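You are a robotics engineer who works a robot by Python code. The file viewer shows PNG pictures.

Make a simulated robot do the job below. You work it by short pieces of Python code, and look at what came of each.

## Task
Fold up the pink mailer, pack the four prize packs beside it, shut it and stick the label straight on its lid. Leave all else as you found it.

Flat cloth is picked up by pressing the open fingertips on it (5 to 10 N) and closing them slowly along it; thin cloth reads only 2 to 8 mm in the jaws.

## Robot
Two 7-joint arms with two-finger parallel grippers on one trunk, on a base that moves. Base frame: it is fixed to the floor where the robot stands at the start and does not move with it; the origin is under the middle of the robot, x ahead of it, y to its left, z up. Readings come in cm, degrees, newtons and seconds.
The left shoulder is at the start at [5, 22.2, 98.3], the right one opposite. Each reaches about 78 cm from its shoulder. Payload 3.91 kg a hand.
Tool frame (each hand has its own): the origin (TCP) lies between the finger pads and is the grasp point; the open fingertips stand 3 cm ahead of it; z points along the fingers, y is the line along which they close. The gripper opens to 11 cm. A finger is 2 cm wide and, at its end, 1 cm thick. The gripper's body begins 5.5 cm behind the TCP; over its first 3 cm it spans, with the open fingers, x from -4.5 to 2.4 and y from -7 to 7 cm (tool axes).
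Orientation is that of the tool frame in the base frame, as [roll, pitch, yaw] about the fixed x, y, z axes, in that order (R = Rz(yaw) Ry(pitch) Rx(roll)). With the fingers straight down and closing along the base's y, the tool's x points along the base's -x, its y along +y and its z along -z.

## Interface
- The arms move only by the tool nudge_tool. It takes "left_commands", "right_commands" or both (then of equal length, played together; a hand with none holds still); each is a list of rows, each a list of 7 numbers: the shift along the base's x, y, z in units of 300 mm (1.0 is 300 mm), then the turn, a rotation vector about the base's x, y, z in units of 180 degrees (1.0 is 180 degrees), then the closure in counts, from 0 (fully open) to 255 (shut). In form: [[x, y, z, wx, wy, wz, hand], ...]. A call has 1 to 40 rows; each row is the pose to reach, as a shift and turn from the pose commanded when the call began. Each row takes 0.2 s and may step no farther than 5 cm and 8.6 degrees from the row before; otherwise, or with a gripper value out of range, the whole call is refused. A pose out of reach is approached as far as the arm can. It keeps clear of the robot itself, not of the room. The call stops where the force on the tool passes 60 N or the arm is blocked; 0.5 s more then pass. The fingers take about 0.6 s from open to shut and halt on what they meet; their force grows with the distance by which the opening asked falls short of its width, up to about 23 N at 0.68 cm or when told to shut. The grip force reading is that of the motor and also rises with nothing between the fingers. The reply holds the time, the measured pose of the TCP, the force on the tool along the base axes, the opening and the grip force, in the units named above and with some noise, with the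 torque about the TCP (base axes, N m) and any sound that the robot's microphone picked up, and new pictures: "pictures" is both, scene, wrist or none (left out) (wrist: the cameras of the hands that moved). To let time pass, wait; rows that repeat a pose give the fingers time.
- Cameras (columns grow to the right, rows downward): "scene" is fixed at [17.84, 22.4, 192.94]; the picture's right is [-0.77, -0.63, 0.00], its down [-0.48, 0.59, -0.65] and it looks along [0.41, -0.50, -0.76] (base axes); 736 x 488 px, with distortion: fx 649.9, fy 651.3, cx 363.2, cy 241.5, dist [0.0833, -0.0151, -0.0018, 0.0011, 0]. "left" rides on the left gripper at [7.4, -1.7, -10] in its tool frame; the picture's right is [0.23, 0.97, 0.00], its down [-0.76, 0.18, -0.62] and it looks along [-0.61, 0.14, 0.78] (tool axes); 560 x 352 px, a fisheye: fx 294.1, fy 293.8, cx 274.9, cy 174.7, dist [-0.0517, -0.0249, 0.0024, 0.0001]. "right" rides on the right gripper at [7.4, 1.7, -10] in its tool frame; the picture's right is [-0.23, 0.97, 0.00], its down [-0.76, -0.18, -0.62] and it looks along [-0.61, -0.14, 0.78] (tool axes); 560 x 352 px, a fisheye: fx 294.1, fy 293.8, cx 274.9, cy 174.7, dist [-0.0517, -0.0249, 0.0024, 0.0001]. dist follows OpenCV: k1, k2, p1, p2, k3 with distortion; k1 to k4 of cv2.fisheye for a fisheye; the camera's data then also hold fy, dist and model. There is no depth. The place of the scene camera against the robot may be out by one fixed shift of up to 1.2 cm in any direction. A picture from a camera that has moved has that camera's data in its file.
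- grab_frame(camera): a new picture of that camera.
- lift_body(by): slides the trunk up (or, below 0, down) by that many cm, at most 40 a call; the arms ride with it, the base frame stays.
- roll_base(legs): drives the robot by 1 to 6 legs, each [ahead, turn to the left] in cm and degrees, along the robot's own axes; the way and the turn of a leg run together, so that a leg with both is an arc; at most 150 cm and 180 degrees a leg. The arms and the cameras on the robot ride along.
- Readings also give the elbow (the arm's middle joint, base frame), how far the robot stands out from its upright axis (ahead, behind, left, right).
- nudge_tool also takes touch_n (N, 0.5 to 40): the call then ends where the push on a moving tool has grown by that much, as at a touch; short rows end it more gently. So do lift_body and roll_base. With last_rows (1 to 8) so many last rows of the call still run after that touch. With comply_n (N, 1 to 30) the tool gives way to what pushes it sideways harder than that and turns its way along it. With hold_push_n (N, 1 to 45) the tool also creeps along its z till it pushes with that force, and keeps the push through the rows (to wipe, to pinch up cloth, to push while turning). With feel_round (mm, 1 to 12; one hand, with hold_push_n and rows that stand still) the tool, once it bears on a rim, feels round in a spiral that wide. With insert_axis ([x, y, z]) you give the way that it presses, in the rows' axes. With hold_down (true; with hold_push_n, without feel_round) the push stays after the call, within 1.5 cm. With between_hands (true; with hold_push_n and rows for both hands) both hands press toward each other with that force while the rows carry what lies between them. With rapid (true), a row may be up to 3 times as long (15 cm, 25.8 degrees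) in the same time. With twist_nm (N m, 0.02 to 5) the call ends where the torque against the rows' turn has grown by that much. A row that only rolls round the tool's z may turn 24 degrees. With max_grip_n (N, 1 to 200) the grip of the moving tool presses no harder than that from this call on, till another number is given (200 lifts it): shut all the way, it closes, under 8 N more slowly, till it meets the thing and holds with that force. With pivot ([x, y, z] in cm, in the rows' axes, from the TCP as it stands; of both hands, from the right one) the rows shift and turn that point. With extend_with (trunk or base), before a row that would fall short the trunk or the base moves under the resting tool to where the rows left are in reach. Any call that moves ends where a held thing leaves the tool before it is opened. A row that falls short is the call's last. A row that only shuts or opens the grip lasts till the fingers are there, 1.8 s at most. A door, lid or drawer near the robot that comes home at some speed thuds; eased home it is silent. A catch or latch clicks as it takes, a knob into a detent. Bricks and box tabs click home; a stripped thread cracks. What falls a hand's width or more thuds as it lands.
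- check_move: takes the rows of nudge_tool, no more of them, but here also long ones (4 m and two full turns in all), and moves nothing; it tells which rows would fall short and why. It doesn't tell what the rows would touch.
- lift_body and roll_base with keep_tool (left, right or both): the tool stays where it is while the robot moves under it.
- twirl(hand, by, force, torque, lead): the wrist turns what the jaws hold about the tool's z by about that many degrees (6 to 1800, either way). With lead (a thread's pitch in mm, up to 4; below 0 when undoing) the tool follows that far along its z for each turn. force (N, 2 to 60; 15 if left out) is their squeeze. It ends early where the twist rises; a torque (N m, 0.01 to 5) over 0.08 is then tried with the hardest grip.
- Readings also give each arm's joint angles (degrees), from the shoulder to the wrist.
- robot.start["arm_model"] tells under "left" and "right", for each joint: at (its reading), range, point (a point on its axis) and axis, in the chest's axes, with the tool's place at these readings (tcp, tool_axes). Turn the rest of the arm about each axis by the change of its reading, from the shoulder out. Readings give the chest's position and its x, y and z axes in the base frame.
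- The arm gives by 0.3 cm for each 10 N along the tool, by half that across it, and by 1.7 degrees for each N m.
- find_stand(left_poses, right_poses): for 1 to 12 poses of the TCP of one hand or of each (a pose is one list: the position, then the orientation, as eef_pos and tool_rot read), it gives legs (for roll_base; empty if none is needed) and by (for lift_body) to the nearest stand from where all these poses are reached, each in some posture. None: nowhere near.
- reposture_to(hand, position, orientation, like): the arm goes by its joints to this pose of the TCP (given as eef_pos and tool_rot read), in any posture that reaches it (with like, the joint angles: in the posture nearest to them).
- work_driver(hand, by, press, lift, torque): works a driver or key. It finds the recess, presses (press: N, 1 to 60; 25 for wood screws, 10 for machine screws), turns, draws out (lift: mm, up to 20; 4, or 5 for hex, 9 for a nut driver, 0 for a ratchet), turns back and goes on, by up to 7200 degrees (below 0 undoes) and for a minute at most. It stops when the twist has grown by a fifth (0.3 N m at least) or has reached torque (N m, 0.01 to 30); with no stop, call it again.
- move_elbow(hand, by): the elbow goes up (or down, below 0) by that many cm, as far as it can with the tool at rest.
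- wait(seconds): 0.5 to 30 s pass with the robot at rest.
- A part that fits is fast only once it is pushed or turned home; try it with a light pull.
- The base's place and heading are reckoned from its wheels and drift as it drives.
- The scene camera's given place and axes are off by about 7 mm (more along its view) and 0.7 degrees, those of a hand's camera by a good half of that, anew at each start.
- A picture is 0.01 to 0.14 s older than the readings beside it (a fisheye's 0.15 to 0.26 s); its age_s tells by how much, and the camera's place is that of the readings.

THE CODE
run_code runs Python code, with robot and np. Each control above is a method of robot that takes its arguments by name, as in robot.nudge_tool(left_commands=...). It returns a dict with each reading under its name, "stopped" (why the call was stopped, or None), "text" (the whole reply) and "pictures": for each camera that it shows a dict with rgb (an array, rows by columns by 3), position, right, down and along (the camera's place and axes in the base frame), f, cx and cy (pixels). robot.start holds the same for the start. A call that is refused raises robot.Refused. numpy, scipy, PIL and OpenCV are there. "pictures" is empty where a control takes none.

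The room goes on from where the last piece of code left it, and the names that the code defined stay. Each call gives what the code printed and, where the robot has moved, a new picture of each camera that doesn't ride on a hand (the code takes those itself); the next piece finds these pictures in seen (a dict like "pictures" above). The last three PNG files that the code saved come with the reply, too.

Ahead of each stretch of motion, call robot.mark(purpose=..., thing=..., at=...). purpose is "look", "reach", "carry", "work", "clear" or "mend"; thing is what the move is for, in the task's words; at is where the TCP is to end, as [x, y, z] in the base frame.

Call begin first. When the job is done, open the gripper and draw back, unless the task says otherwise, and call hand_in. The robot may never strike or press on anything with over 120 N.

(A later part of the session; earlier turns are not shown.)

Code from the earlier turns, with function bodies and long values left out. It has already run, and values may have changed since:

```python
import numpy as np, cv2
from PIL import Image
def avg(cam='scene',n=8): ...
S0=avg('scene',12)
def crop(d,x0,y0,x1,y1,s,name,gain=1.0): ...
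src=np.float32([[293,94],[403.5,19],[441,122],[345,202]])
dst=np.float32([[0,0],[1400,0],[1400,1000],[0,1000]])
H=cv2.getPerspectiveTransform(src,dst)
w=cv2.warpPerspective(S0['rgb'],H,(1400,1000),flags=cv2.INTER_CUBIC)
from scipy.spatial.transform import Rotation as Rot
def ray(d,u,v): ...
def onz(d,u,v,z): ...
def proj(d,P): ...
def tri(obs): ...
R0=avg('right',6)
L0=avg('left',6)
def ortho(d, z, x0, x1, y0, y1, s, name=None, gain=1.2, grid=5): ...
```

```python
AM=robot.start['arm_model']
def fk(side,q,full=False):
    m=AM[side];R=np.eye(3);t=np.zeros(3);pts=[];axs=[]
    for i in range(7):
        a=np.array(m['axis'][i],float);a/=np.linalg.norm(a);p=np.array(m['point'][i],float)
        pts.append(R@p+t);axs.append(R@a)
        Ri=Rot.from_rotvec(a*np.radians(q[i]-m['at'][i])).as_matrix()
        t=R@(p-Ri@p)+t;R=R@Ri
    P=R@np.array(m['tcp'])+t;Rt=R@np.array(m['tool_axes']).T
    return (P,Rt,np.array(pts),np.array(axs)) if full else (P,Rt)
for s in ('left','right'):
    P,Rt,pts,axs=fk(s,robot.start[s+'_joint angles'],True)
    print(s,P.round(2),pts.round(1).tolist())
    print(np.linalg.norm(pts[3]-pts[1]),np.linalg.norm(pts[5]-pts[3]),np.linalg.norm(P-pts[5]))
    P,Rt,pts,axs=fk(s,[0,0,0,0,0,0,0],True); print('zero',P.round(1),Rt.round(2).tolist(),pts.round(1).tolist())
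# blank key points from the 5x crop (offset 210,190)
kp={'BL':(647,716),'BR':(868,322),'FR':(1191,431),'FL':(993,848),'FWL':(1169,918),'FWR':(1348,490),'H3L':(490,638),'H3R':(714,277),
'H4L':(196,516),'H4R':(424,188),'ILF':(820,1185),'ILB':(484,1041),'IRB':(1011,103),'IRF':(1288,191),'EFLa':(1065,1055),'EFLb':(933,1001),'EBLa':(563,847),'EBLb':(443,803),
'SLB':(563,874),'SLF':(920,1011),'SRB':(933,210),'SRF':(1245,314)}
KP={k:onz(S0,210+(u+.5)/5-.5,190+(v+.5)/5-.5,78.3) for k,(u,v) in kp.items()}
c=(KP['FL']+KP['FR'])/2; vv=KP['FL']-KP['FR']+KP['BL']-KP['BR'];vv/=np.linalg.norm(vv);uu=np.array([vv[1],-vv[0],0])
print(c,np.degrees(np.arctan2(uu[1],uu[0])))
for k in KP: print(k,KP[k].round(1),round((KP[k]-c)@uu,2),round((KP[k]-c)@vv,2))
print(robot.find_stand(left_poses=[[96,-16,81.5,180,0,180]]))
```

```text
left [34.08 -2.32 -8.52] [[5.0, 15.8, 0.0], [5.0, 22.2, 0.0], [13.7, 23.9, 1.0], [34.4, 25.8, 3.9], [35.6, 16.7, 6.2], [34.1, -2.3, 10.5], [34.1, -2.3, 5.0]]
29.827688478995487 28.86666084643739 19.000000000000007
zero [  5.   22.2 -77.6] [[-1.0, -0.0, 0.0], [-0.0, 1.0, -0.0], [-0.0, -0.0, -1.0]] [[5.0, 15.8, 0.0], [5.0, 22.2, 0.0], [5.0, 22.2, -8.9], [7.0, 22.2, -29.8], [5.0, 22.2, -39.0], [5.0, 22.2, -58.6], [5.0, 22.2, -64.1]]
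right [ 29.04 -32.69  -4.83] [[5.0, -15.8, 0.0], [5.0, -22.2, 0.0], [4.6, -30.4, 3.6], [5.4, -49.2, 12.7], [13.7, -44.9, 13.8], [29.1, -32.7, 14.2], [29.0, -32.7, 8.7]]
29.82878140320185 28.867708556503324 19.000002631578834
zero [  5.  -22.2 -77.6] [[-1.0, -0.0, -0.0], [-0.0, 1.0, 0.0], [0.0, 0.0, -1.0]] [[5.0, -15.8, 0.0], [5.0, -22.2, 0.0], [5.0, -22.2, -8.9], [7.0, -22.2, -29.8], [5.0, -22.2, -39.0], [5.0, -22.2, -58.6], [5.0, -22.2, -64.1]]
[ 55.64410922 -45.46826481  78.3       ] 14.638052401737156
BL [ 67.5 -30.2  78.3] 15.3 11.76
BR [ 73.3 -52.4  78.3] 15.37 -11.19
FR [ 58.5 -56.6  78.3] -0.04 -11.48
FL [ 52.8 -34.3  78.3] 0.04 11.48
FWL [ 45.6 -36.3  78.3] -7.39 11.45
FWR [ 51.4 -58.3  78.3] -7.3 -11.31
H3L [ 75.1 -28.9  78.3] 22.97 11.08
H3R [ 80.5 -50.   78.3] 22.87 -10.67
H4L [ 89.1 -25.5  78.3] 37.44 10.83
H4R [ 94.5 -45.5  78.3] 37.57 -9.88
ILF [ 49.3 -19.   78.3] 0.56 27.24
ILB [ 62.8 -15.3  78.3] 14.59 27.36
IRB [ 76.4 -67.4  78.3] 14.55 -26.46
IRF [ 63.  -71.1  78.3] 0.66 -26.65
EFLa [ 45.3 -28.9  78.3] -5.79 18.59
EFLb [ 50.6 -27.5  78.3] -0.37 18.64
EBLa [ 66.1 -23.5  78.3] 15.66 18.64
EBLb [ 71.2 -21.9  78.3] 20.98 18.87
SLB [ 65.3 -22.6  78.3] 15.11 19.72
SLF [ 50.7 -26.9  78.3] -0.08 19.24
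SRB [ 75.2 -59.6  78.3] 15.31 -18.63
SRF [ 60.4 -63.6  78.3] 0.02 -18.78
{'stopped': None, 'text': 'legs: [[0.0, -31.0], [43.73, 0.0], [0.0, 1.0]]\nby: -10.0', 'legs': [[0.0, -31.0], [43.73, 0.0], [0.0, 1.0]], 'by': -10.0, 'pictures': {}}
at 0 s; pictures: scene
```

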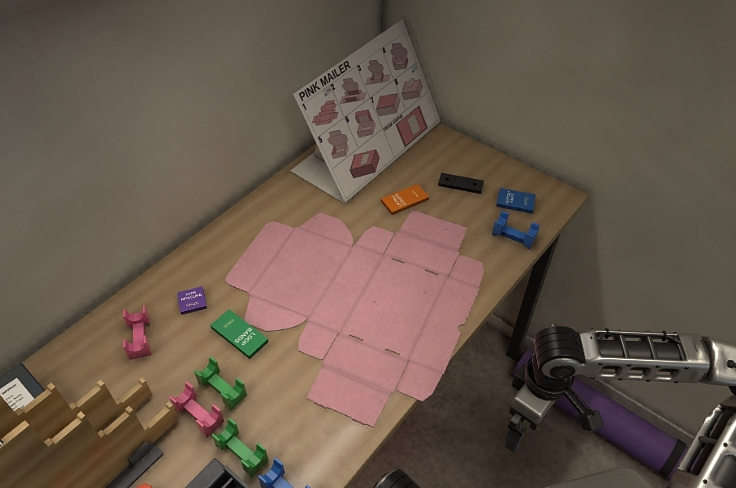

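```python
from scipy.optimize import least_squares
def unit(a): a=np.array(a,float); return a/np.linalg.norm(a)
def Rzx(z,x):
    z=unit(z);x=np.array(x,float);x=unit(x-z*(x@z));return np.c_[x,np.cross(z,x),z]
def Rv(ax,deg): return Rot.from_rotvec(unit(ax)*np.radians(deg)).as_matrix()
def ik(side,P,R,q0,wq=0.02,lim=3):
    rg=np.array(AM[side]['range'],float);lo=rg[:,0]+lim;hi=rg[:,1]-lim
    q0=np.clip(q0,lo+.01,hi-.01)
    def f(q):
        p,r=fk(side,q)
        m=np.minimum(q-rg[:,0],rg[:,1]-q)
        return np.r_[(p-P)*3,np.degrees(Rot.from_matrix(r@R.T).as_rotvec())*1.0,wq*(q-q0),0.03*np.maximum(0,25-m)]
    s=least_squares(f,q0,bounds=(lo,hi),max_nfev=40)
    p,r,pts,_=fk(side,s.x,True)
    return s.x,np.linalg.norm(p-P),np.degrees(Rot.from_matrix(r@R.T).magnitude()),pts
def Apose(h1,ang,alpha,cam,vt=4,dep=6.0):
    # wall direction from hinge to free edge at angle ang (0 = toward the robot, 90 = up)
    w=np.array([-np.cos(np.radians(ang)),0,np.sin(np.radians(ang))]);v=np.array([0,1.,0])
    back=w*np.cos(np.radians(alpha))+v*np.sin(np.radians(alpha))
    return h1+w*dep+v*vt, Rzx(-back,v*cam)
ZT=78.3
for xr,zs in((12,110),(17,110),(17,118)):
  for cam in (1,-1):
    ch=np.array([xr,-36,zs]);o=np.array([49.5,-38.5,ZT]);q=np.array(robot.start['left_joint angles'])
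    print('stand',xr,zs,'cam',cam)
    for phi,ang in((0,90),(0,65),(40,75),(80,95),(105,108),(128,120)):
        h1=o+np.array([15.3-15.3*np.cos(np.radians(phi)),0,15.3*np.sin(np.radians(phi))])
        P,R=Apose(h1,ang,35,cam)
        q,e,a,pts=ik('left',P-ch,R,q)
        print(' ',phi,ang,q.round(0),round(e,1),round(a,1),'elbow',(pts[3]+ch).round(0),'wrist',(pts[5]+ch).round(0))
```

```text
stand 12 110 cam 1
  0 90 [ 117.   19. -144.  118.  -99.    5. -169.] 0.7 4.9 elbow [ 43.  -5. 121.] wrist [ 47. -24.  99.]
  0 65 [  94.   36. -123.  131. -152.   38. -152.] 0.0 0.1 elbow [ 42.   2. 111.] wrist [ 40. -24.  98.]
  40 75 [ 135.   19. -144.  124.  -98.    5. -169.] 0.3 2.3 elbow [ 38.  -5. 129.] wrist [ 47. -24. 108.]
  80 95 [ 113.   30. -113.  108.  -90.   36. -169.] 3.9 27.2 elbow [ 42.  -0. 120.] wrist [ 53. -26. 113.]
  105 108 [  89.   25.  -81.   87.  -90.   64. -169.] 6.1 38.6 elbow [ 45.  -3. 110.] wrist [ 60. -27. 114.]
  128 120 [  81.   18.  -70.   70.  -90.   70. -169.] 8.3 47.4 elbow [ 46.  -6. 106.] wrist [ 66. -26. 112.]
stand 12 110 cam -1
  0 90 [  59.   38.  -74.  114. -102.   63.  -21.] 0.0 0.1 elbow [38.  3. 98.] wrist [ 50. -24. 100.]
  0 65 [  48.   42.  -75.  131. -140.   60.  -12.] 0.0 0.0 elbow [35.  5. 95.] wrist [ 40. -24.  98.]
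  40 75 [  63.   37.  -63.  122. -108.   72.  -17.] 0.0 0.0 elbow [ 40.   3. 100.] wrist [ 47. -24. 109.]
  80 95 [ 75.  20. -55.  77. -86.  89. -35.] 0.0 0.0 elbow [ 45.  -5. 104.] wrist [ 64. -24. 115.]
  105 108 [ 90.  -5. -57.  12. -84. 100. -63.] 0.4 1.0 elbow [ 47. -18. 111.] wrist [ 75. -23. 114.]
  128 120 [ 88.  -4. -56.   8. -83.  93. -61.] 5.1 15.2 elbow [ 47. -18. 110.] wrist [ 75. -22. 110.]
stand 17 110 cam 1
  0 90 [ 115.   23. -140.  125. -101.   10. -169.] 0.1 0.5 elbow [ 48.  -3. 120.] wrist [ 49. -24. 100.]
  0 65 [  88.   37. -121.  139. -158.   49. -149.] 0.0 0.1 elbow [ 47.   3. 108.] wrist [ 40. -24.  98.]
  40 75 [ 121.   35. -125.  132. -105.   27. -169.] 0.0 0.2 elbow [ 44.   2. 122.] wrist [ 47. -24. 109.]
  80 95 [ 104.   35.  -98.  114.  -90.   51. -169.] 3.4 22.3 elbow [ 47.   1. 116.] wrist [ 55. -26. 114.]
  105 108 [  82.   26.  -70.   93.  -90.   75. -169.] 5.4 32.8 elbow [ 49.  -2. 107.] wrist [ 63. -26. 115.]
  128 120 [  76.   19.  -62.   75.  -90.   79. -169.] 7.4 41.2 elbow [ 50.  -6. 104.] wrist [ 69. -26. 113.]
stand 17 110 cam -1
  0 90 [  53.   40.  -71.  124. -109.   65.  -14.] 0.0 0.1 elbow [42.  4. 96.] wrist [ 50. -24. 100.]
  0 65 [  42.   42.  -75.  139. -149.   66.   -8.] 0.0 0.1 elbow [38.  5. 93.] wrist [ 40. -24.  98.]
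  40 75 [  59.   37.  -60.  132. -113.   77.  -10.] 0.0 0.0 elbow [44.  3. 98.] wrist [ 47. -24. 109.]
  80 95 [ 70.  24. -52.  92. -88.  90. -26.] 0.0 0.0 elbow [ 49.  -3. 102.] wrist [ 64. -24. 115.]
  105 108 [ 80.  11. -56.  52. -81.  98. -42.] 0.0 0.0 elbow [ 51. -10. 106.] wrist [ 75. -24. 114.]
  128 120 [ 87.  -5. -58.   8. -80. 100. -61.] 2.6 7.7 elbow [ 52. -18. 110.] wrist [ 80. -22. 110.]
stand 17 118 cam 1
  0 90 [  98.   23. -139.  116. -126.   12. -156.] 0.0 0.2 elbow [ 50.  -3. 120.] wrist [ 49. -24. 100.]
  0 65 [  59.   41. -106.  128. -161.   47. -169.] 0.3 2.1 elbow [ 42.   4. 105.] wrist [ 41. -24.  98.]
  40 75 [  94.   39. -115.  129. -125.   37. -169.] 0.0 0.1 elbow [ 46.   3. 119.] wrist [ 47. -24. 109.]
  80 95 [ 125.   18. -144.  113.  -91.    3. -169.] 2.7 19.2 elbow [ 46.  -6. 133.] wrist [ 56. -24. 113.]
  105 108 [ 100.   27. -112.   98.  -90.   37. -169.] 4.7 33.8 elbow [ 49.  -2. 122.] wrist [ 61. -27. 114.]
  128 120 [  82.   23.  -89.   80.  -90.   55. -169.] 6.8 44.2 elbow [ 50.  -4. 114.] wrist [ 67. -27. 112.]
stand 17 118 cam -1
  0 90 [  43.   39.  -74.  116. -117.   59.  -22.] 0.0 0.1 elbow [ 39.   3. 100.] wrist [ 50. -24. 100.]
  0 65 [  25.   41.  -72.  129. -158.   56.  -17.] 0.0 0.1 elbow [33.  4. 97.] wrist [ 40. -24.  98.]
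  40 75 [  43.   37.  -61.  129. -125.   71.  -18.] 0.0 0.0 elbow [ 40.   3. 101.] wrist [ 47. -24. 109.]
  80 95 [ 58.  24. -51.  93. -97.  87. -31.] 0.0 0.0 elbow [ 46.  -3. 104.] wrist [ 64. -24. 115.]
  105 108 [ 70.  10. -52.  52. -89.  95. -48.] 0.0 0.0 elbow [ 50. -10. 109.] wrist [ 75. -24. 114.]
  128 120 [ 80.  -5. -53.   8. -88.  94. -66.] 2.9 8.6 elbow [ 51. -18. 114.] wrist [ 80. -22. 110.]
at 0 s; pictures: none, as the robot has not moved
```

```python
from scipy.optimize import fsolve
def sc(p,a=7.0):
    th,s=p;r=a/np.radians(th)
    return [2*r*np.sin(np.radians(th))+s*np.cos(np.radians(th))-17.5, 2*r*(1-np.cos(np.radians(th)))+s*np.sin(np.radians(th))-36.3]
th,s_=fsolve(sc,[75,28]);print(th,s_)
robot.mark(purpose='reach',thing='pink mailer',at=[46.5,-68.5,103.5])
r=robot.lift_body(by=10);print(r['stopped'])
r=robot.roll_base(legs=[[7.0,-round(th,1)],[round(s_,1),0],[7.0,round(th,1)]])
print(r['text']);ST=r
for c in ('left','right'):
    d=robot.grab_frame(camera=c)['pictures'][c]
    Image.fromarray(d['rgb']).resize((1120,704),Image.LANCZOS).save(c+'.png')
```

```text
75.67940647774296 29.23077696031429
None
t: 10.3
left_eef_pos: [53.2, -38.88, 99.8]
left_tool_rot: [-180.0, -0.1, -178.7]
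left_wrist_force: [-0.3, -0.1, 0.7]
left_ft_torque: [0.02, -0.04, -0.01]
left_opening: 10.99
left_gripper_force: 0.1
left_joint angles: [97.0, 10.7, -76.4, 103.2, -79.7, 102.7, -85.5]
left_elbow: [52.66, -11.06, 111.9]
right_eef_pos: [48.81, -69.35, 103.45]
right_tool_rot: [-180.0, 0.0, -178.9]
right_wrist_force: [0.2, 0.1, -0.5]
right_ft_torque: [-0.01, 0.01, 0.02]
right_opening: 11.03
right_gripper_force: 0.1
right_joint angles: [6.9, 114.3, 13.4, 126.6, 121.6, -91.1, 38.3]
right_elbow: [25.69, -86.51, 121.07]
trunk travel left (down, up): [-32.2, 16.0]
robot x, y, heading: [19.0, -37.53, 1.3]
stands out: [40.3, 29.3, 31.2, 56.5]
chest position: [19.02, -37.39, 108.03]
chest axes: [[0.9998, 0.0215, 0.0002], [-0.0215, 0.9998, 0.0001], [-0.0002, -0.0001, 1.0]]
at 10 s; pictures: scene, left.png, right.png
```

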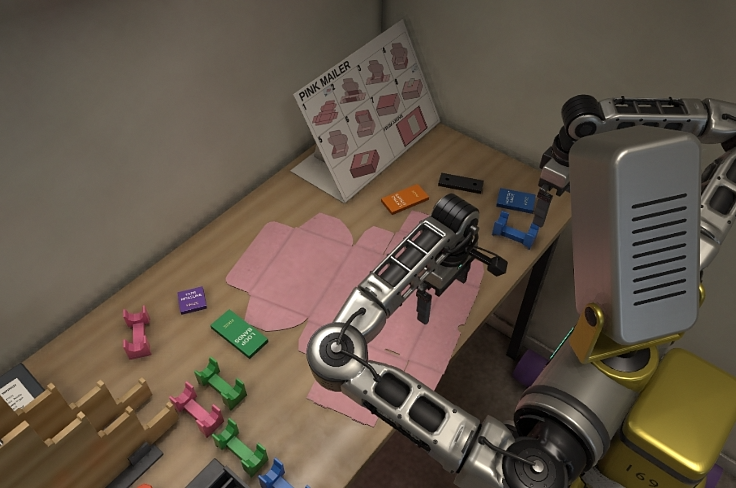

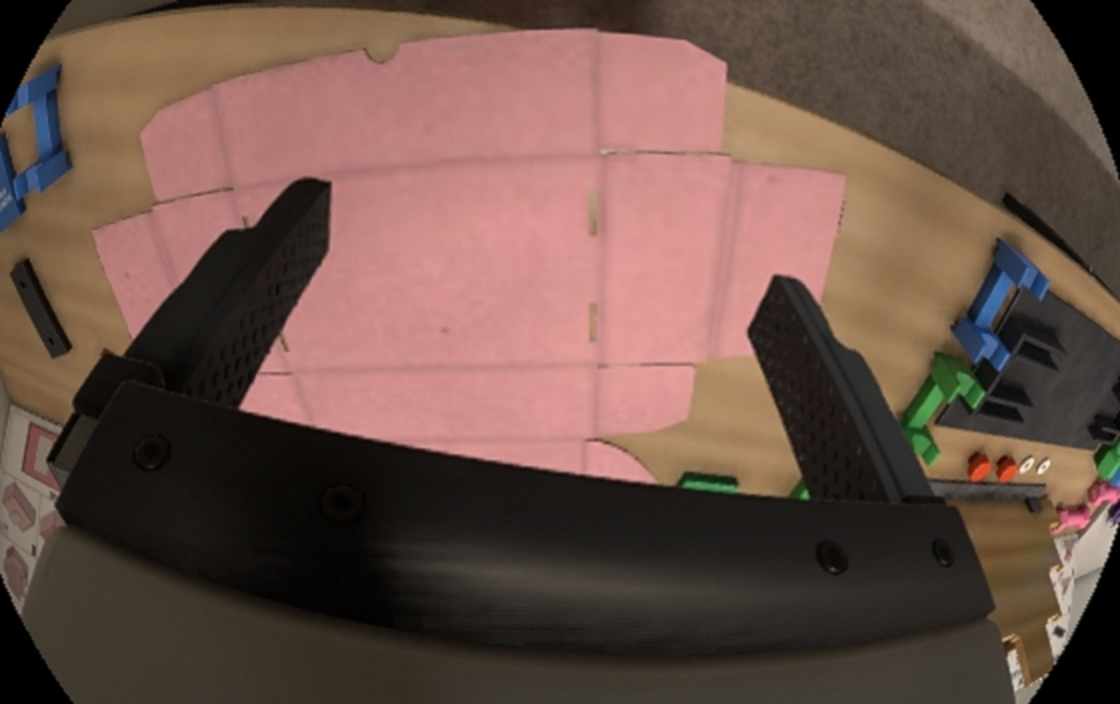

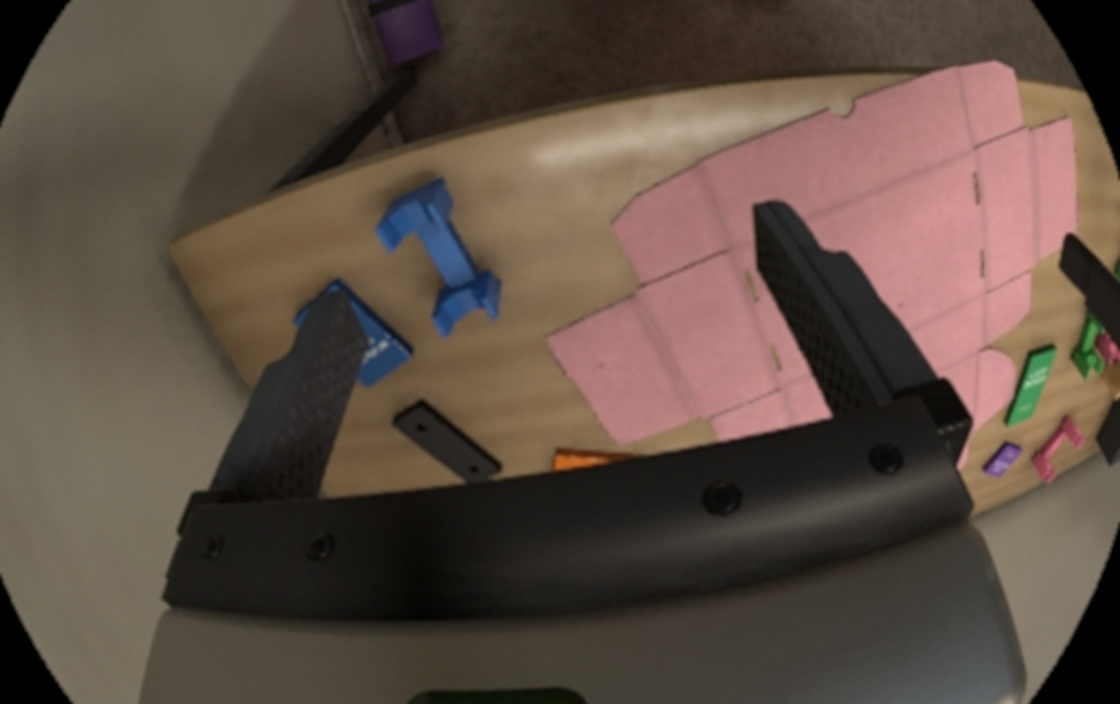

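```python
S1=avg('scene',8);L1=avg('left',8);R1=avg('right',8)
def show(d,x0,y0,x1,y1,s,name,gain=1.2,pts=None,step=20,lines=None):
    im=d['rgb'] if isinstance(d,dict) else d
    c=np.clip(im[y0:y1,x0:x1].astype(float)*gain,0,255).astype(np.uint8)
    c=cv2.resize(c,None,fx=s,fy=s,interpolation=cv2.INTER_CUBIC)
    T=lambda u,v:(int(round((u-x0+.5)*s-.5)),int(round((v-y0+.5)*s-.5)))
    if step:
        for u in range((x0//step+1)*step,x1,step):
            j=T(u,0)[0];cv2.line(c,(j,0),(j,8),(255,255,0),1);cv2.putText(c,str(u),(j-14,20),0,0.42,(255,255,0),1)
        for v in range((y0//step+1)*step,y1,step):
            i=T(0,v)[1];cv2.line(c,(0,i),(8,i),(255,255,0),1);cv2.putText(c,str(v),(10,i+4),0,0.42,(255,255,0),1)
    if pts is not None:
        for u,v in pts:
            if abs(u)<3000 and abs(v)<3000: cv2.circle(c,T(u,v),3,(0,255,255),1)
    if lines is not None:
        for ln in lines:
            ln=np.array(ln);ok=(np.abs(ln)<3000).all(1)
            if ok.all(): cv2.polylines(c,[np.array([T(u,v) for u,v in ln],np.int32)],False,(0,255,255),1,cv2.LINE_AA)
    Image.fromarray(c).save(name)
show(L1,30,0,440,260,4,'a.png',1.1)
show(R1,260,20,560,250,5,'b.png',1.1)
show(S0,290,190,500,440,6,'c.png',1.1)
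```

```text
at 10 s; pictures: a.png, b.png, c.png
```

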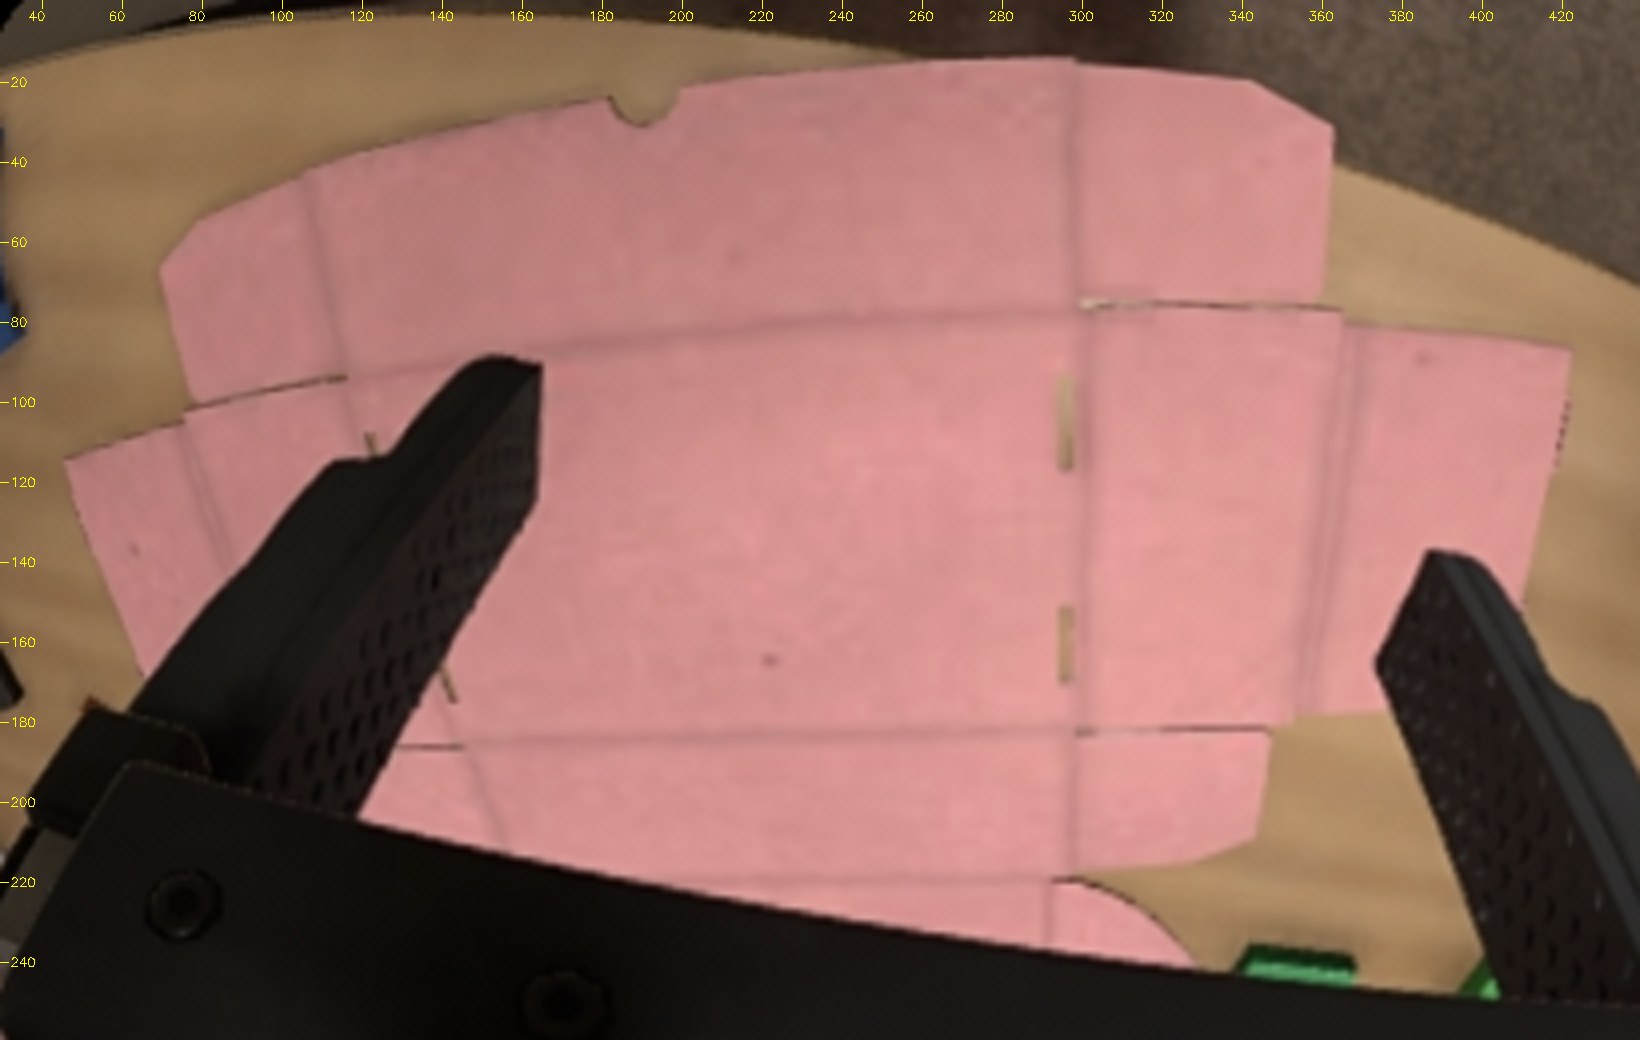

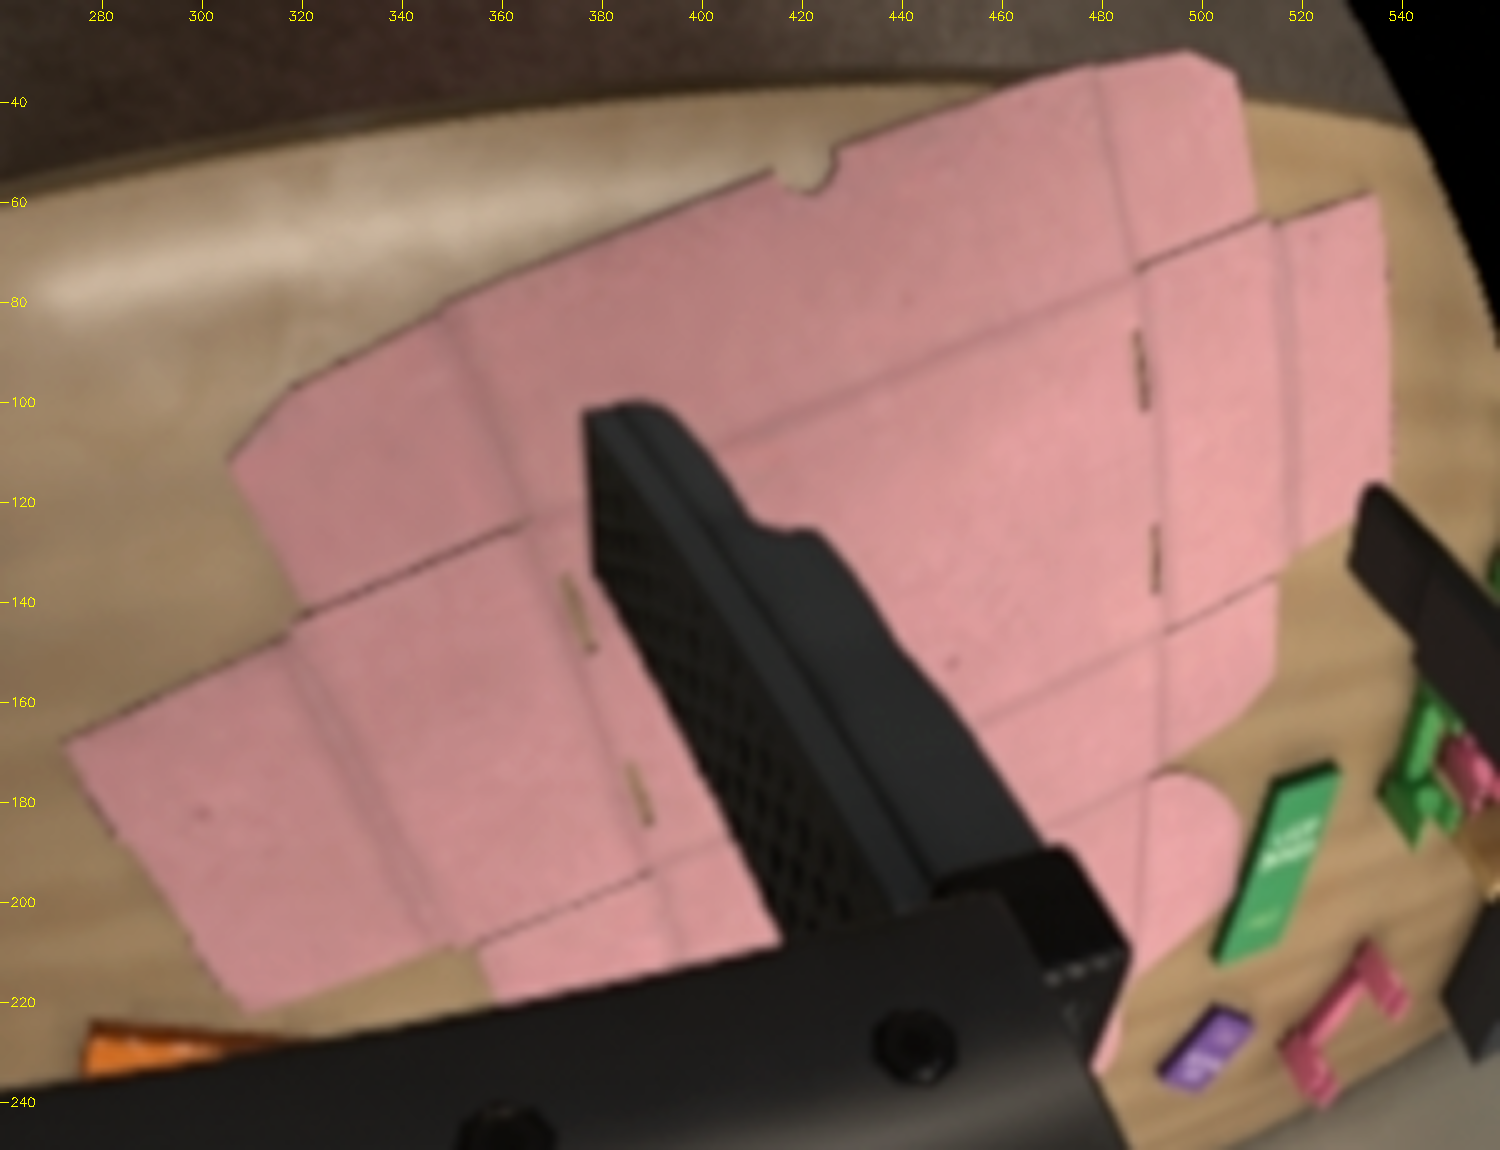

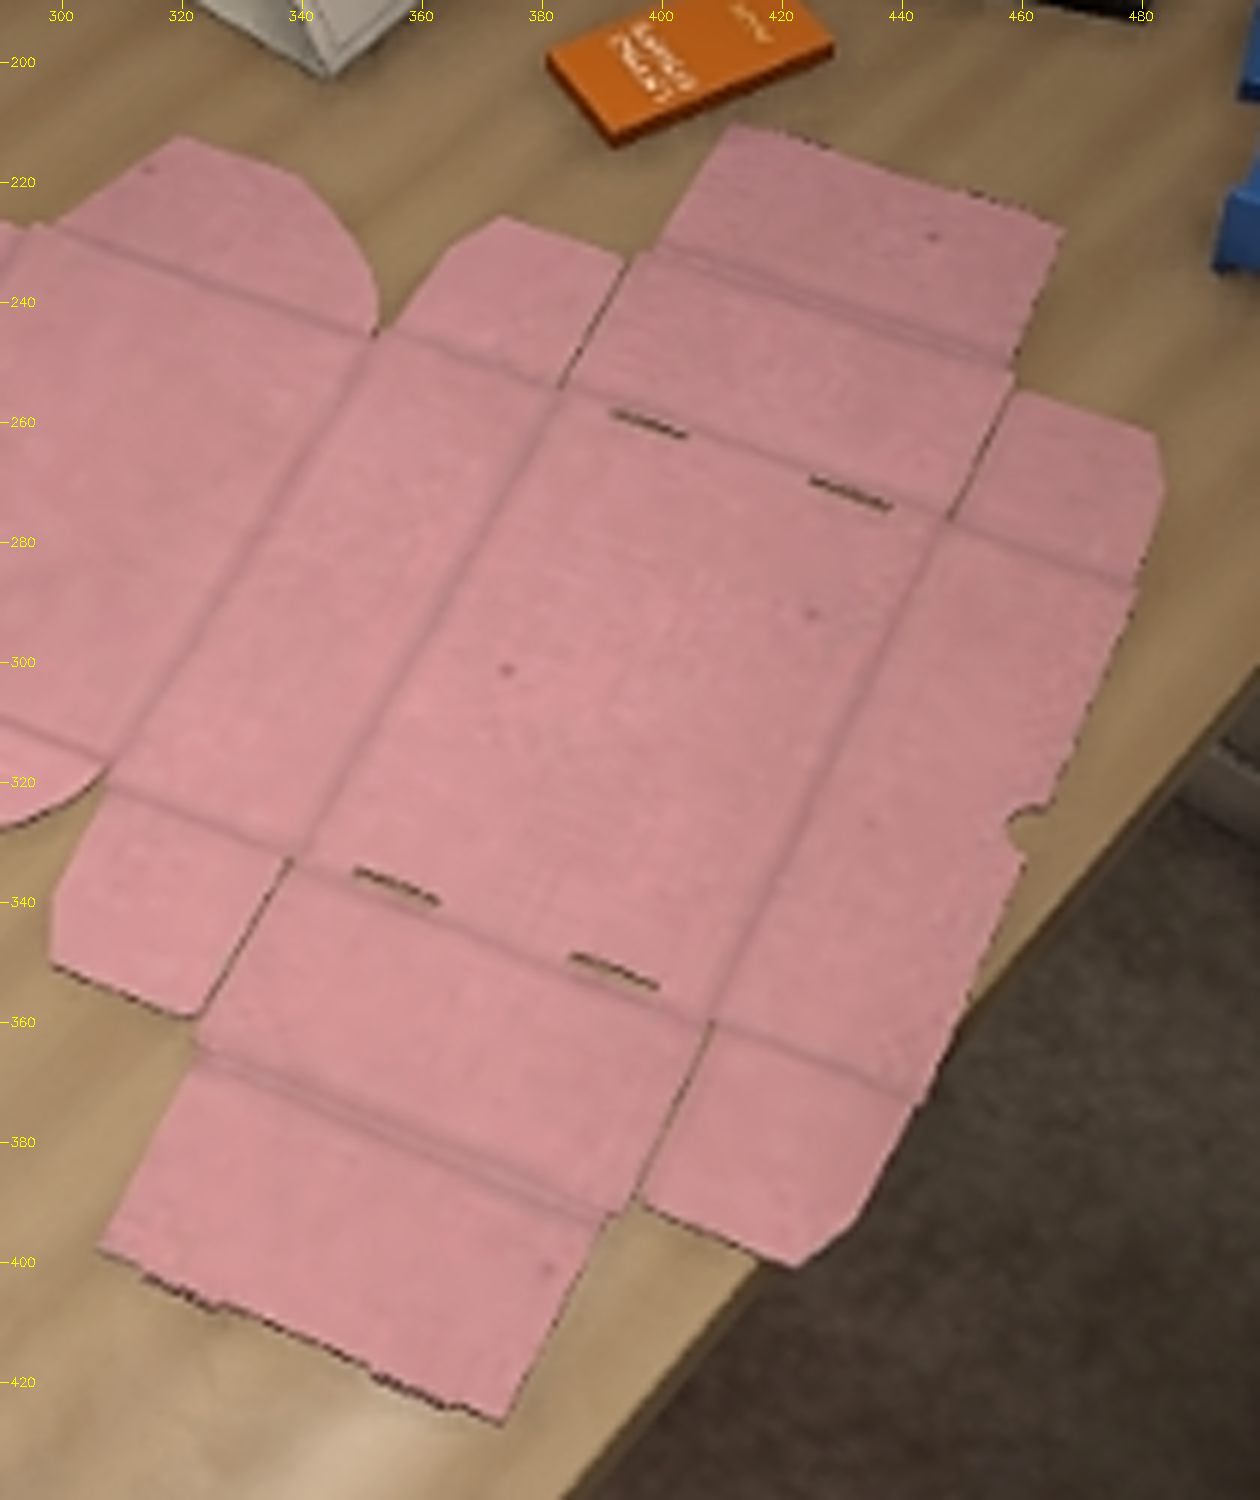

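```python
def cv(x0,y0,s): return lambda u,v:(x0+(u+.5)/s-.5,y0+(v+.5)/s-.5)
a=cv(30,0,4);b=cv(260,20,5);c_=cv(290,190,6)
OL={'dot1':a(770,660),'FL':a(1081,304),'BL':a(1076,733),'FR':a(347,377),'BR':a(465,746),'eL1':a(1334,127),'eL2':a(1253,81),'eR2':a(200,220),'eR1':a(160,268),'ILF':a(1572,350),'IRF':a(64,460),'dot2':a(135,549),'dot3':a(1424,358),'sLF':a(1066,423),'sLB':a(1066,645),'FWL':a(1077,58),'notch':a(643,127)}
OR={'dot1':b(952,663),'FL':b(1137,269),'BL':b(1163,632),'FR':b(526,523),'BR':b(653,873),'eL1':b(1237,75),'eL2':b(1189,50),'eR2':b(292,390),'eR1':b(228,460),'ILF':b(1378,190),'IRF':b(60,741),'IRB':b(249,1014),'dot2':b(203,813),'sLF':b(1141,370),'sLB':b(1156,560),'sRF':b(579,614),'sRB':b(641,795),'FWL':b(1096,64)}
OS={'dot1':c_(507,670),'FL':c_(713,1020),'BL':c_(292,857),'FR':c_(948,520),'BR':c_(560,389),'eL1':c_(797,1268),'eL2':c_(856,1224),'eR2':c_(1166,490),'eR1':c_(1156,435),'ILF':c_(503,1424),'IRF':c_(1065,229),'IRB':c_(732,122),'dot2':c_(934,237),'dot3':c_(548,1270),'sLF':c_(615,972),'sLB':c_(397,887),'sRF':c_(851,493),'sRB':c_(650,424),'FWL':c_(922,1104)}
for k in OL:
    if k in OR: print(k,tri([(L1,*OL[k]),(R1,*OR[k])]),onz(S0,*OS[k],78.3).round(1))
def TR(st,side): return np.array(st[side+'_eef_pos'],float),Rot.from_euler('xyz',st[side+'_tool_rot'],degrees=True).as_matrix()
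for side,d,obs in(('left',L1,[a(1430,550),a(1375,663),a(542,365),a(538,497)]),('right',R1,[b(583,412),b(594,573)])):
    P,R=TR(ST,side)
    print(side,'cam in tool',(R.T@(d['position']-P)).round(2))
    for u,v in obs:
        o,r_=ray(d,u,v);o=R.T@(o-P);r_=R.T@r_
        print((o+r_*(3-o[2])/r_[2]).round(2))
show(R1,80,120,220,260,8,'a.png',2.5)
show(L1,350,120,490,260,8,'b.png',2.5)
show(S1,390,190,520,330,8,'c.png',1.8)
```

```text
dot1 (array([ 72.34, -42.02,  75.57]), [0.0, 0.0]) [ 66.8 -41.   78.3]
FL (array([ 56.9 , -34.93,  75.33]), [0.28, 0.28]) [ 52.7 -34.3  78.3]
BL (array([ 73.38, -29.93,  74.84]), [0.08, 0.08]) [ 67.7 -30.2  78.3]
FR (array([ 63.69, -58.83,  76.04]), [0.13, 0.13]) [ 58.5 -56.5  78.3]
BR (array([ 79.53, -54.13,  75.96]), [0.03, 0.03]) [ 73.3 -52.3  78.3]
eL1 (array([ 49.02, -29.37,  75.45]), [0.45, 0.45]) [ 45.3 -28.9  78.3]
eL2 (array([ 48.45, -32.17,  75.42]), [0.39, 0.39]) [ 44.8 -31.3  78.3]
eR2 (array([ 57.97, -65.33,  76.57]), [0.15, 0.15]) [ 53.1 -62.7  78.3]
eR1 (array([ 59.87, -67.41,  76.51]), [0.1, 0.1]) [ 54.8 -64.7  78.3]
ILF (array([ 53.08, -17.75,  74.48]), [0.32, 0.32]) [ 49.3 -18.9  78.3]
IRF (array([ 68.63, -74.1 ,  76.55]), [0.01, 0.01]) [ 63.1 -71.1  78.3]
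dot2 (array([ 72.45, -70.14,  76.6 ]), [0.03, 0.03]) [ 66.8 -67.5  78.3]
sLF (array([ 60.97, -34.18,  75.18]), [0.19, 0.19]) [ 56.3 -33.7  78.3]
sLB (array([ 69.45, -31.58,  75.05]), [0.06, 0.06]) [ 64.1 -31.6  78.3]
FWL (array([ 49.37, -37.3 ,  75.67]), [0.4, 0.4]) [ 45.6 -36.2  78.3]
left cam in tool [ 7.4  -1.79 -9.99]
[1.23 5.92 3.  ]
[-0.75  5.93  3.  ]
[ 1.25 -5.95  3.  ]
[-0.68 -5.92  3.  ]
right cam in tool [ 7.43  1.63 -9.99]
[0.75 5.32 3.  ]
[-1.2   5.35  3.  ]
at 10 s; pictures: a.png, b.png, c.png
```

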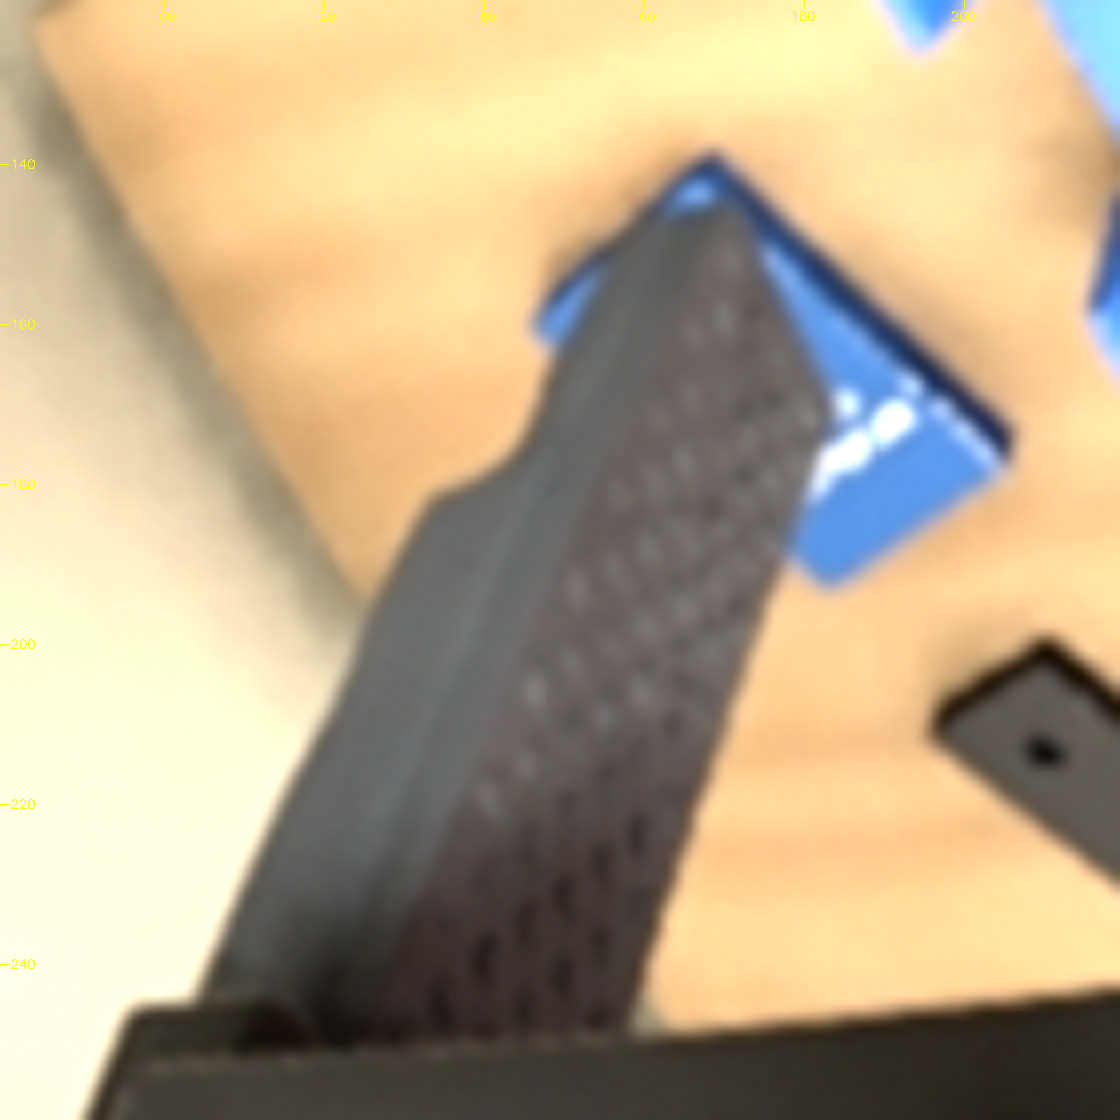

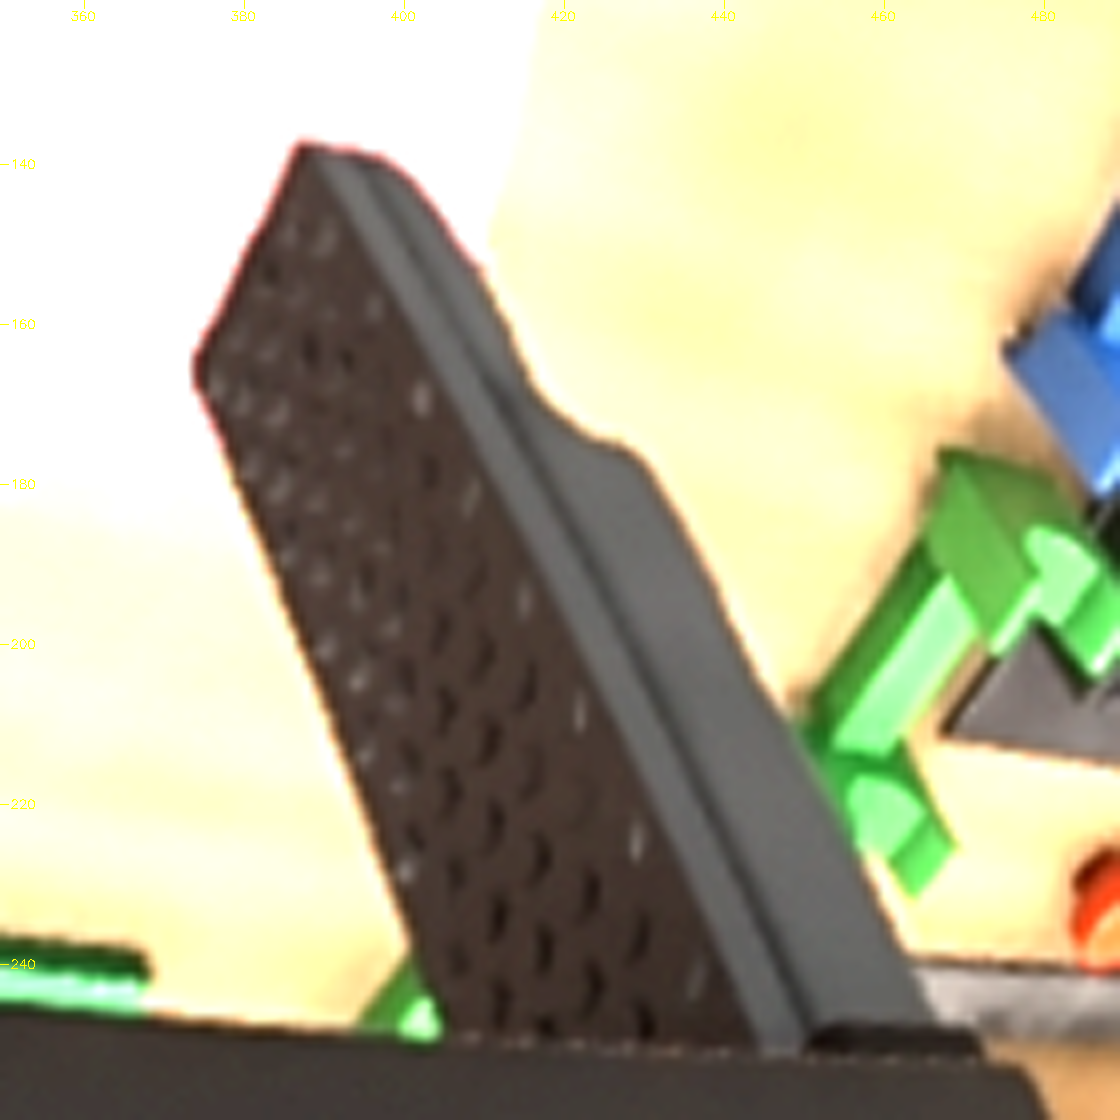

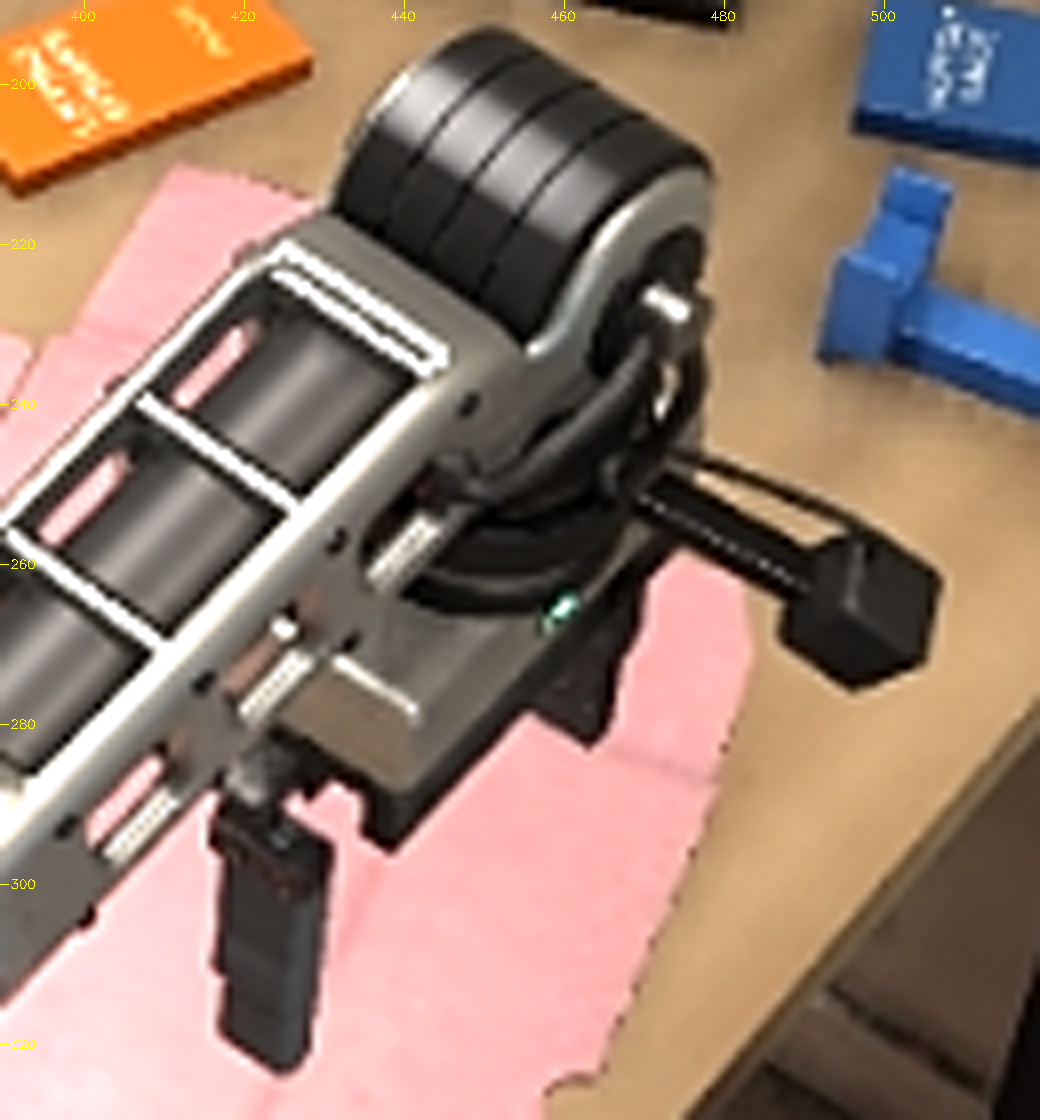

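```python
a2=cv(80,120,8);b2=cv(350,120,8);c2=cv(390,190,8)
def adj(d,p,Rt=None):
    # p: shift (cm) and turn (deg), in the camera's own axes
    C=np.c_[d['right'],d['down'],d['along']]
    U,_,Vt=np.linalg.svd(C);C=U@Vt
    e=dict(d);e['position']=np.array(d['position'])+C@p[:3]
    C2=C@Rot.from_rotvec(np.radians(p[3:6])).as_matrix()
    e['right'],e['down'],e['along']=C2.T
    return e
PL,RL=TR(ST,'left');PR,RR=TR(ST,'right')
tipsL=[((1,5.5,3),b2(299,139)),((-1,5.5,3),b2(192,362)),((1,-5.5,3),a(543,364)),((-1,-5.5,3),a(539,497))]
tipsR=[((1,5.515,3),b(583,411)),((-1,5.515,3),b(594,573)),((1,-5.515,3),a2(732,198)),((-1,-5.515,3),a2(834,410))]
for side,d,tips,P,R in(('L',L1,tipsL,PL,RL),('R',R1,tipsR,PR,RR)):
    for t,uv in tips:
        o,r_=ray(d,*uv);o=R.T@(o-P);r_=R.T@r_
        print(side,t,(o+r_*(3-o[2])/r_[2]).round(2))
names=list(set(OL)|set(OR)|set(OS));names=[n for n in names if (n in OL)+(n in OR)+(n in OS)>=2]
def resid(x,verbose=False):
    l=adj(L1,x[0:6]);r=adj(R1,x[6:12]);s=adj(S0,x[12:18]);z=x[18];pts=np.c_[x[19:].reshape(-1,2),np.full(len(names),z)]
    res=[]
    for d,O,w in((l,OL,1/.5),(r,OR,1/.5),(s,OS,1/.4)):
        idx=[i for i,n in enumerate(names) if n in O]
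        e=proj(d,pts[idx])-np.array([O[names[i]] for i in idx]);res+=list(w*e.ravel())
        if verbose: print('rms',np.sqrt((e**2).mean()).round(2))
    for d,tips,P,R in((l,tipsL,PL,RL),(r,tipsR,PR,RR)):
        e=proj(d,[P+R@np.array(t) for t,_ in tips])-np.array([uv for _,uv in tips]);res+=list(e.ravel()/1.2)
        if verbose: print('tips',e.round(1).tolist())
    e=proj(s,[PL+RL@np.array([1,6.3,3]),PL+RL@np.array([-1,6.3,3]),PL+RL@np.array([1,-5.5,3])])-np.array([c2(287,1076),c2(221,1031),c2(592,746)]);res+=list(e.ravel()/1.0)
    if verbose: print('scene tips',e.round(1).tolist())
    res+=list(x[0:6]/[.4,.4,.7,.5,.5,.5])+list(x[6:12]/[.4,.4,.7,.5,.5,.5])+list(x[12:18]/[2.5,2.5,2.5,1.5,1.5,1.5])
    return np.array(res)
x0=np.r_[np.zeros(18),76,np.concatenate([onz(S0,*OS[n],76)[:2]+[3,0] if n in OS else [55,-45] for n in names])]
sol=least_squares(resid,x0);x=sol.x;resid(x,True)
print(x[:6].round(2),x[6:12].round(2),x[12:18].round(2),x[18].round(2))
PT={n:np.r_[x[19+2*i:21+2*i],x[18]] for i,n in enumerate(names)}
c=(PT['FL']+PT['FR'])/2; vv=unit(PT['FL']-PT['FR']+PT['BL']-PT['BR']);uu=np.array([vv[1],-vv[0],0])
print(c,np.degrees(np.arctan2(uu[1],uu[0])))
for k in sorted(PT): print(k,PT[k].round(1),round((PT[k]-c)@uu,2),round((PT[k]-c)@vv,2))
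CAL={'left':x[:6].copy(),'right':x[6:12].copy(),'scene':x[12:18].copy()}
```

```text
L (1, 5.5, 3) [1.24 5.9  3.  ]
L (-1, 5.5, 3) [-0.71  5.92  3.  ]
L (1, -5.5, 3) [ 1.26 -5.94  3.  ]
L (-1, -5.5, 3) [-0.68 -5.91  3.  ]
R (1, 5.515, 3) [0.76 5.32 3.  ]
R (-1, 5.515, 3) [-1.2   5.35  3.  ]
R (1, -5.515, 3) [ 0.71 -5.75  3.  ]
R (-1, -5.515, 3) [-1.18 -5.77  3.  ]
rms 0.2
rms 0.24
rms 0.19
tips [[0.3, -1.7], [-1.2, 1.1], [1.0, -1.0], [0.3, 2.2]]
tips [[0.2, -0.6], [-0.3, 0.2], [-0.6, -0.8], [0.5, 0.9]]
scene tips [[0.8, -0.2], [0.0, -0.6], [-0.2, 0.4]]
[ 0.04  0.14  1.13  0.36 -0.32  0.07] [ 0.08 -0.22 -0.08 -0.02  0.24  0.18] [-0.93  0.76 -1.67  1.13 -1.05 -1.07] 76.09
[ 60.21684464 -46.80438903  76.08665233] 16.431181081472825
BL [ 72.3 -30.7  76.1] 16.19 12.06
BR [ 79.1 -53.8  76.1] 16.17 -12.07
FL [ 56.8 -35.2  76.1] -0.01 12.12
FR [ 63.7 -58.4  76.1] 0.01 -12.12
FWL [ 49.5 -37.3  76.1] -7.59 12.14
ILF [ 52.9 -19.3  76.1] 0.75 28.45
IRB [ 83.  -69.6  76.1] 15.36 -28.33
IRF [ 68.9 -73.8  76.1] 0.66 -28.36
dot1 [ 71.8 -42.   76.1] 12.52 1.33
dot2 [ 72.7 -69.9  76.1] 5.44 -25.66
dot3 [ 55.2 -24.3  76.1] 1.5 23.01
eL1 [ 49.1 -29.7  76.1] -5.82 19.52
eL2 [ 48.6 -32.4  76.1] -7.09 17.12
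eR1 [ 60.1 -67.1  76.1] -5.89 -19.42
eR2 [ 58.2 -65.   76.1] -7.09 -16.9
sLB [ 68.7 -32.1  76.1] 12.27 11.67
sLF [ 60.6 -34.5  76.1] 3.87 11.67
sRB [ 75.3 -54.6  76.1] 12.22 -11.72
sRF [ 67.2 -56.9  76.1] 3.87 -11.71
at 10 s; pictures: none, as the robot has not moved
```

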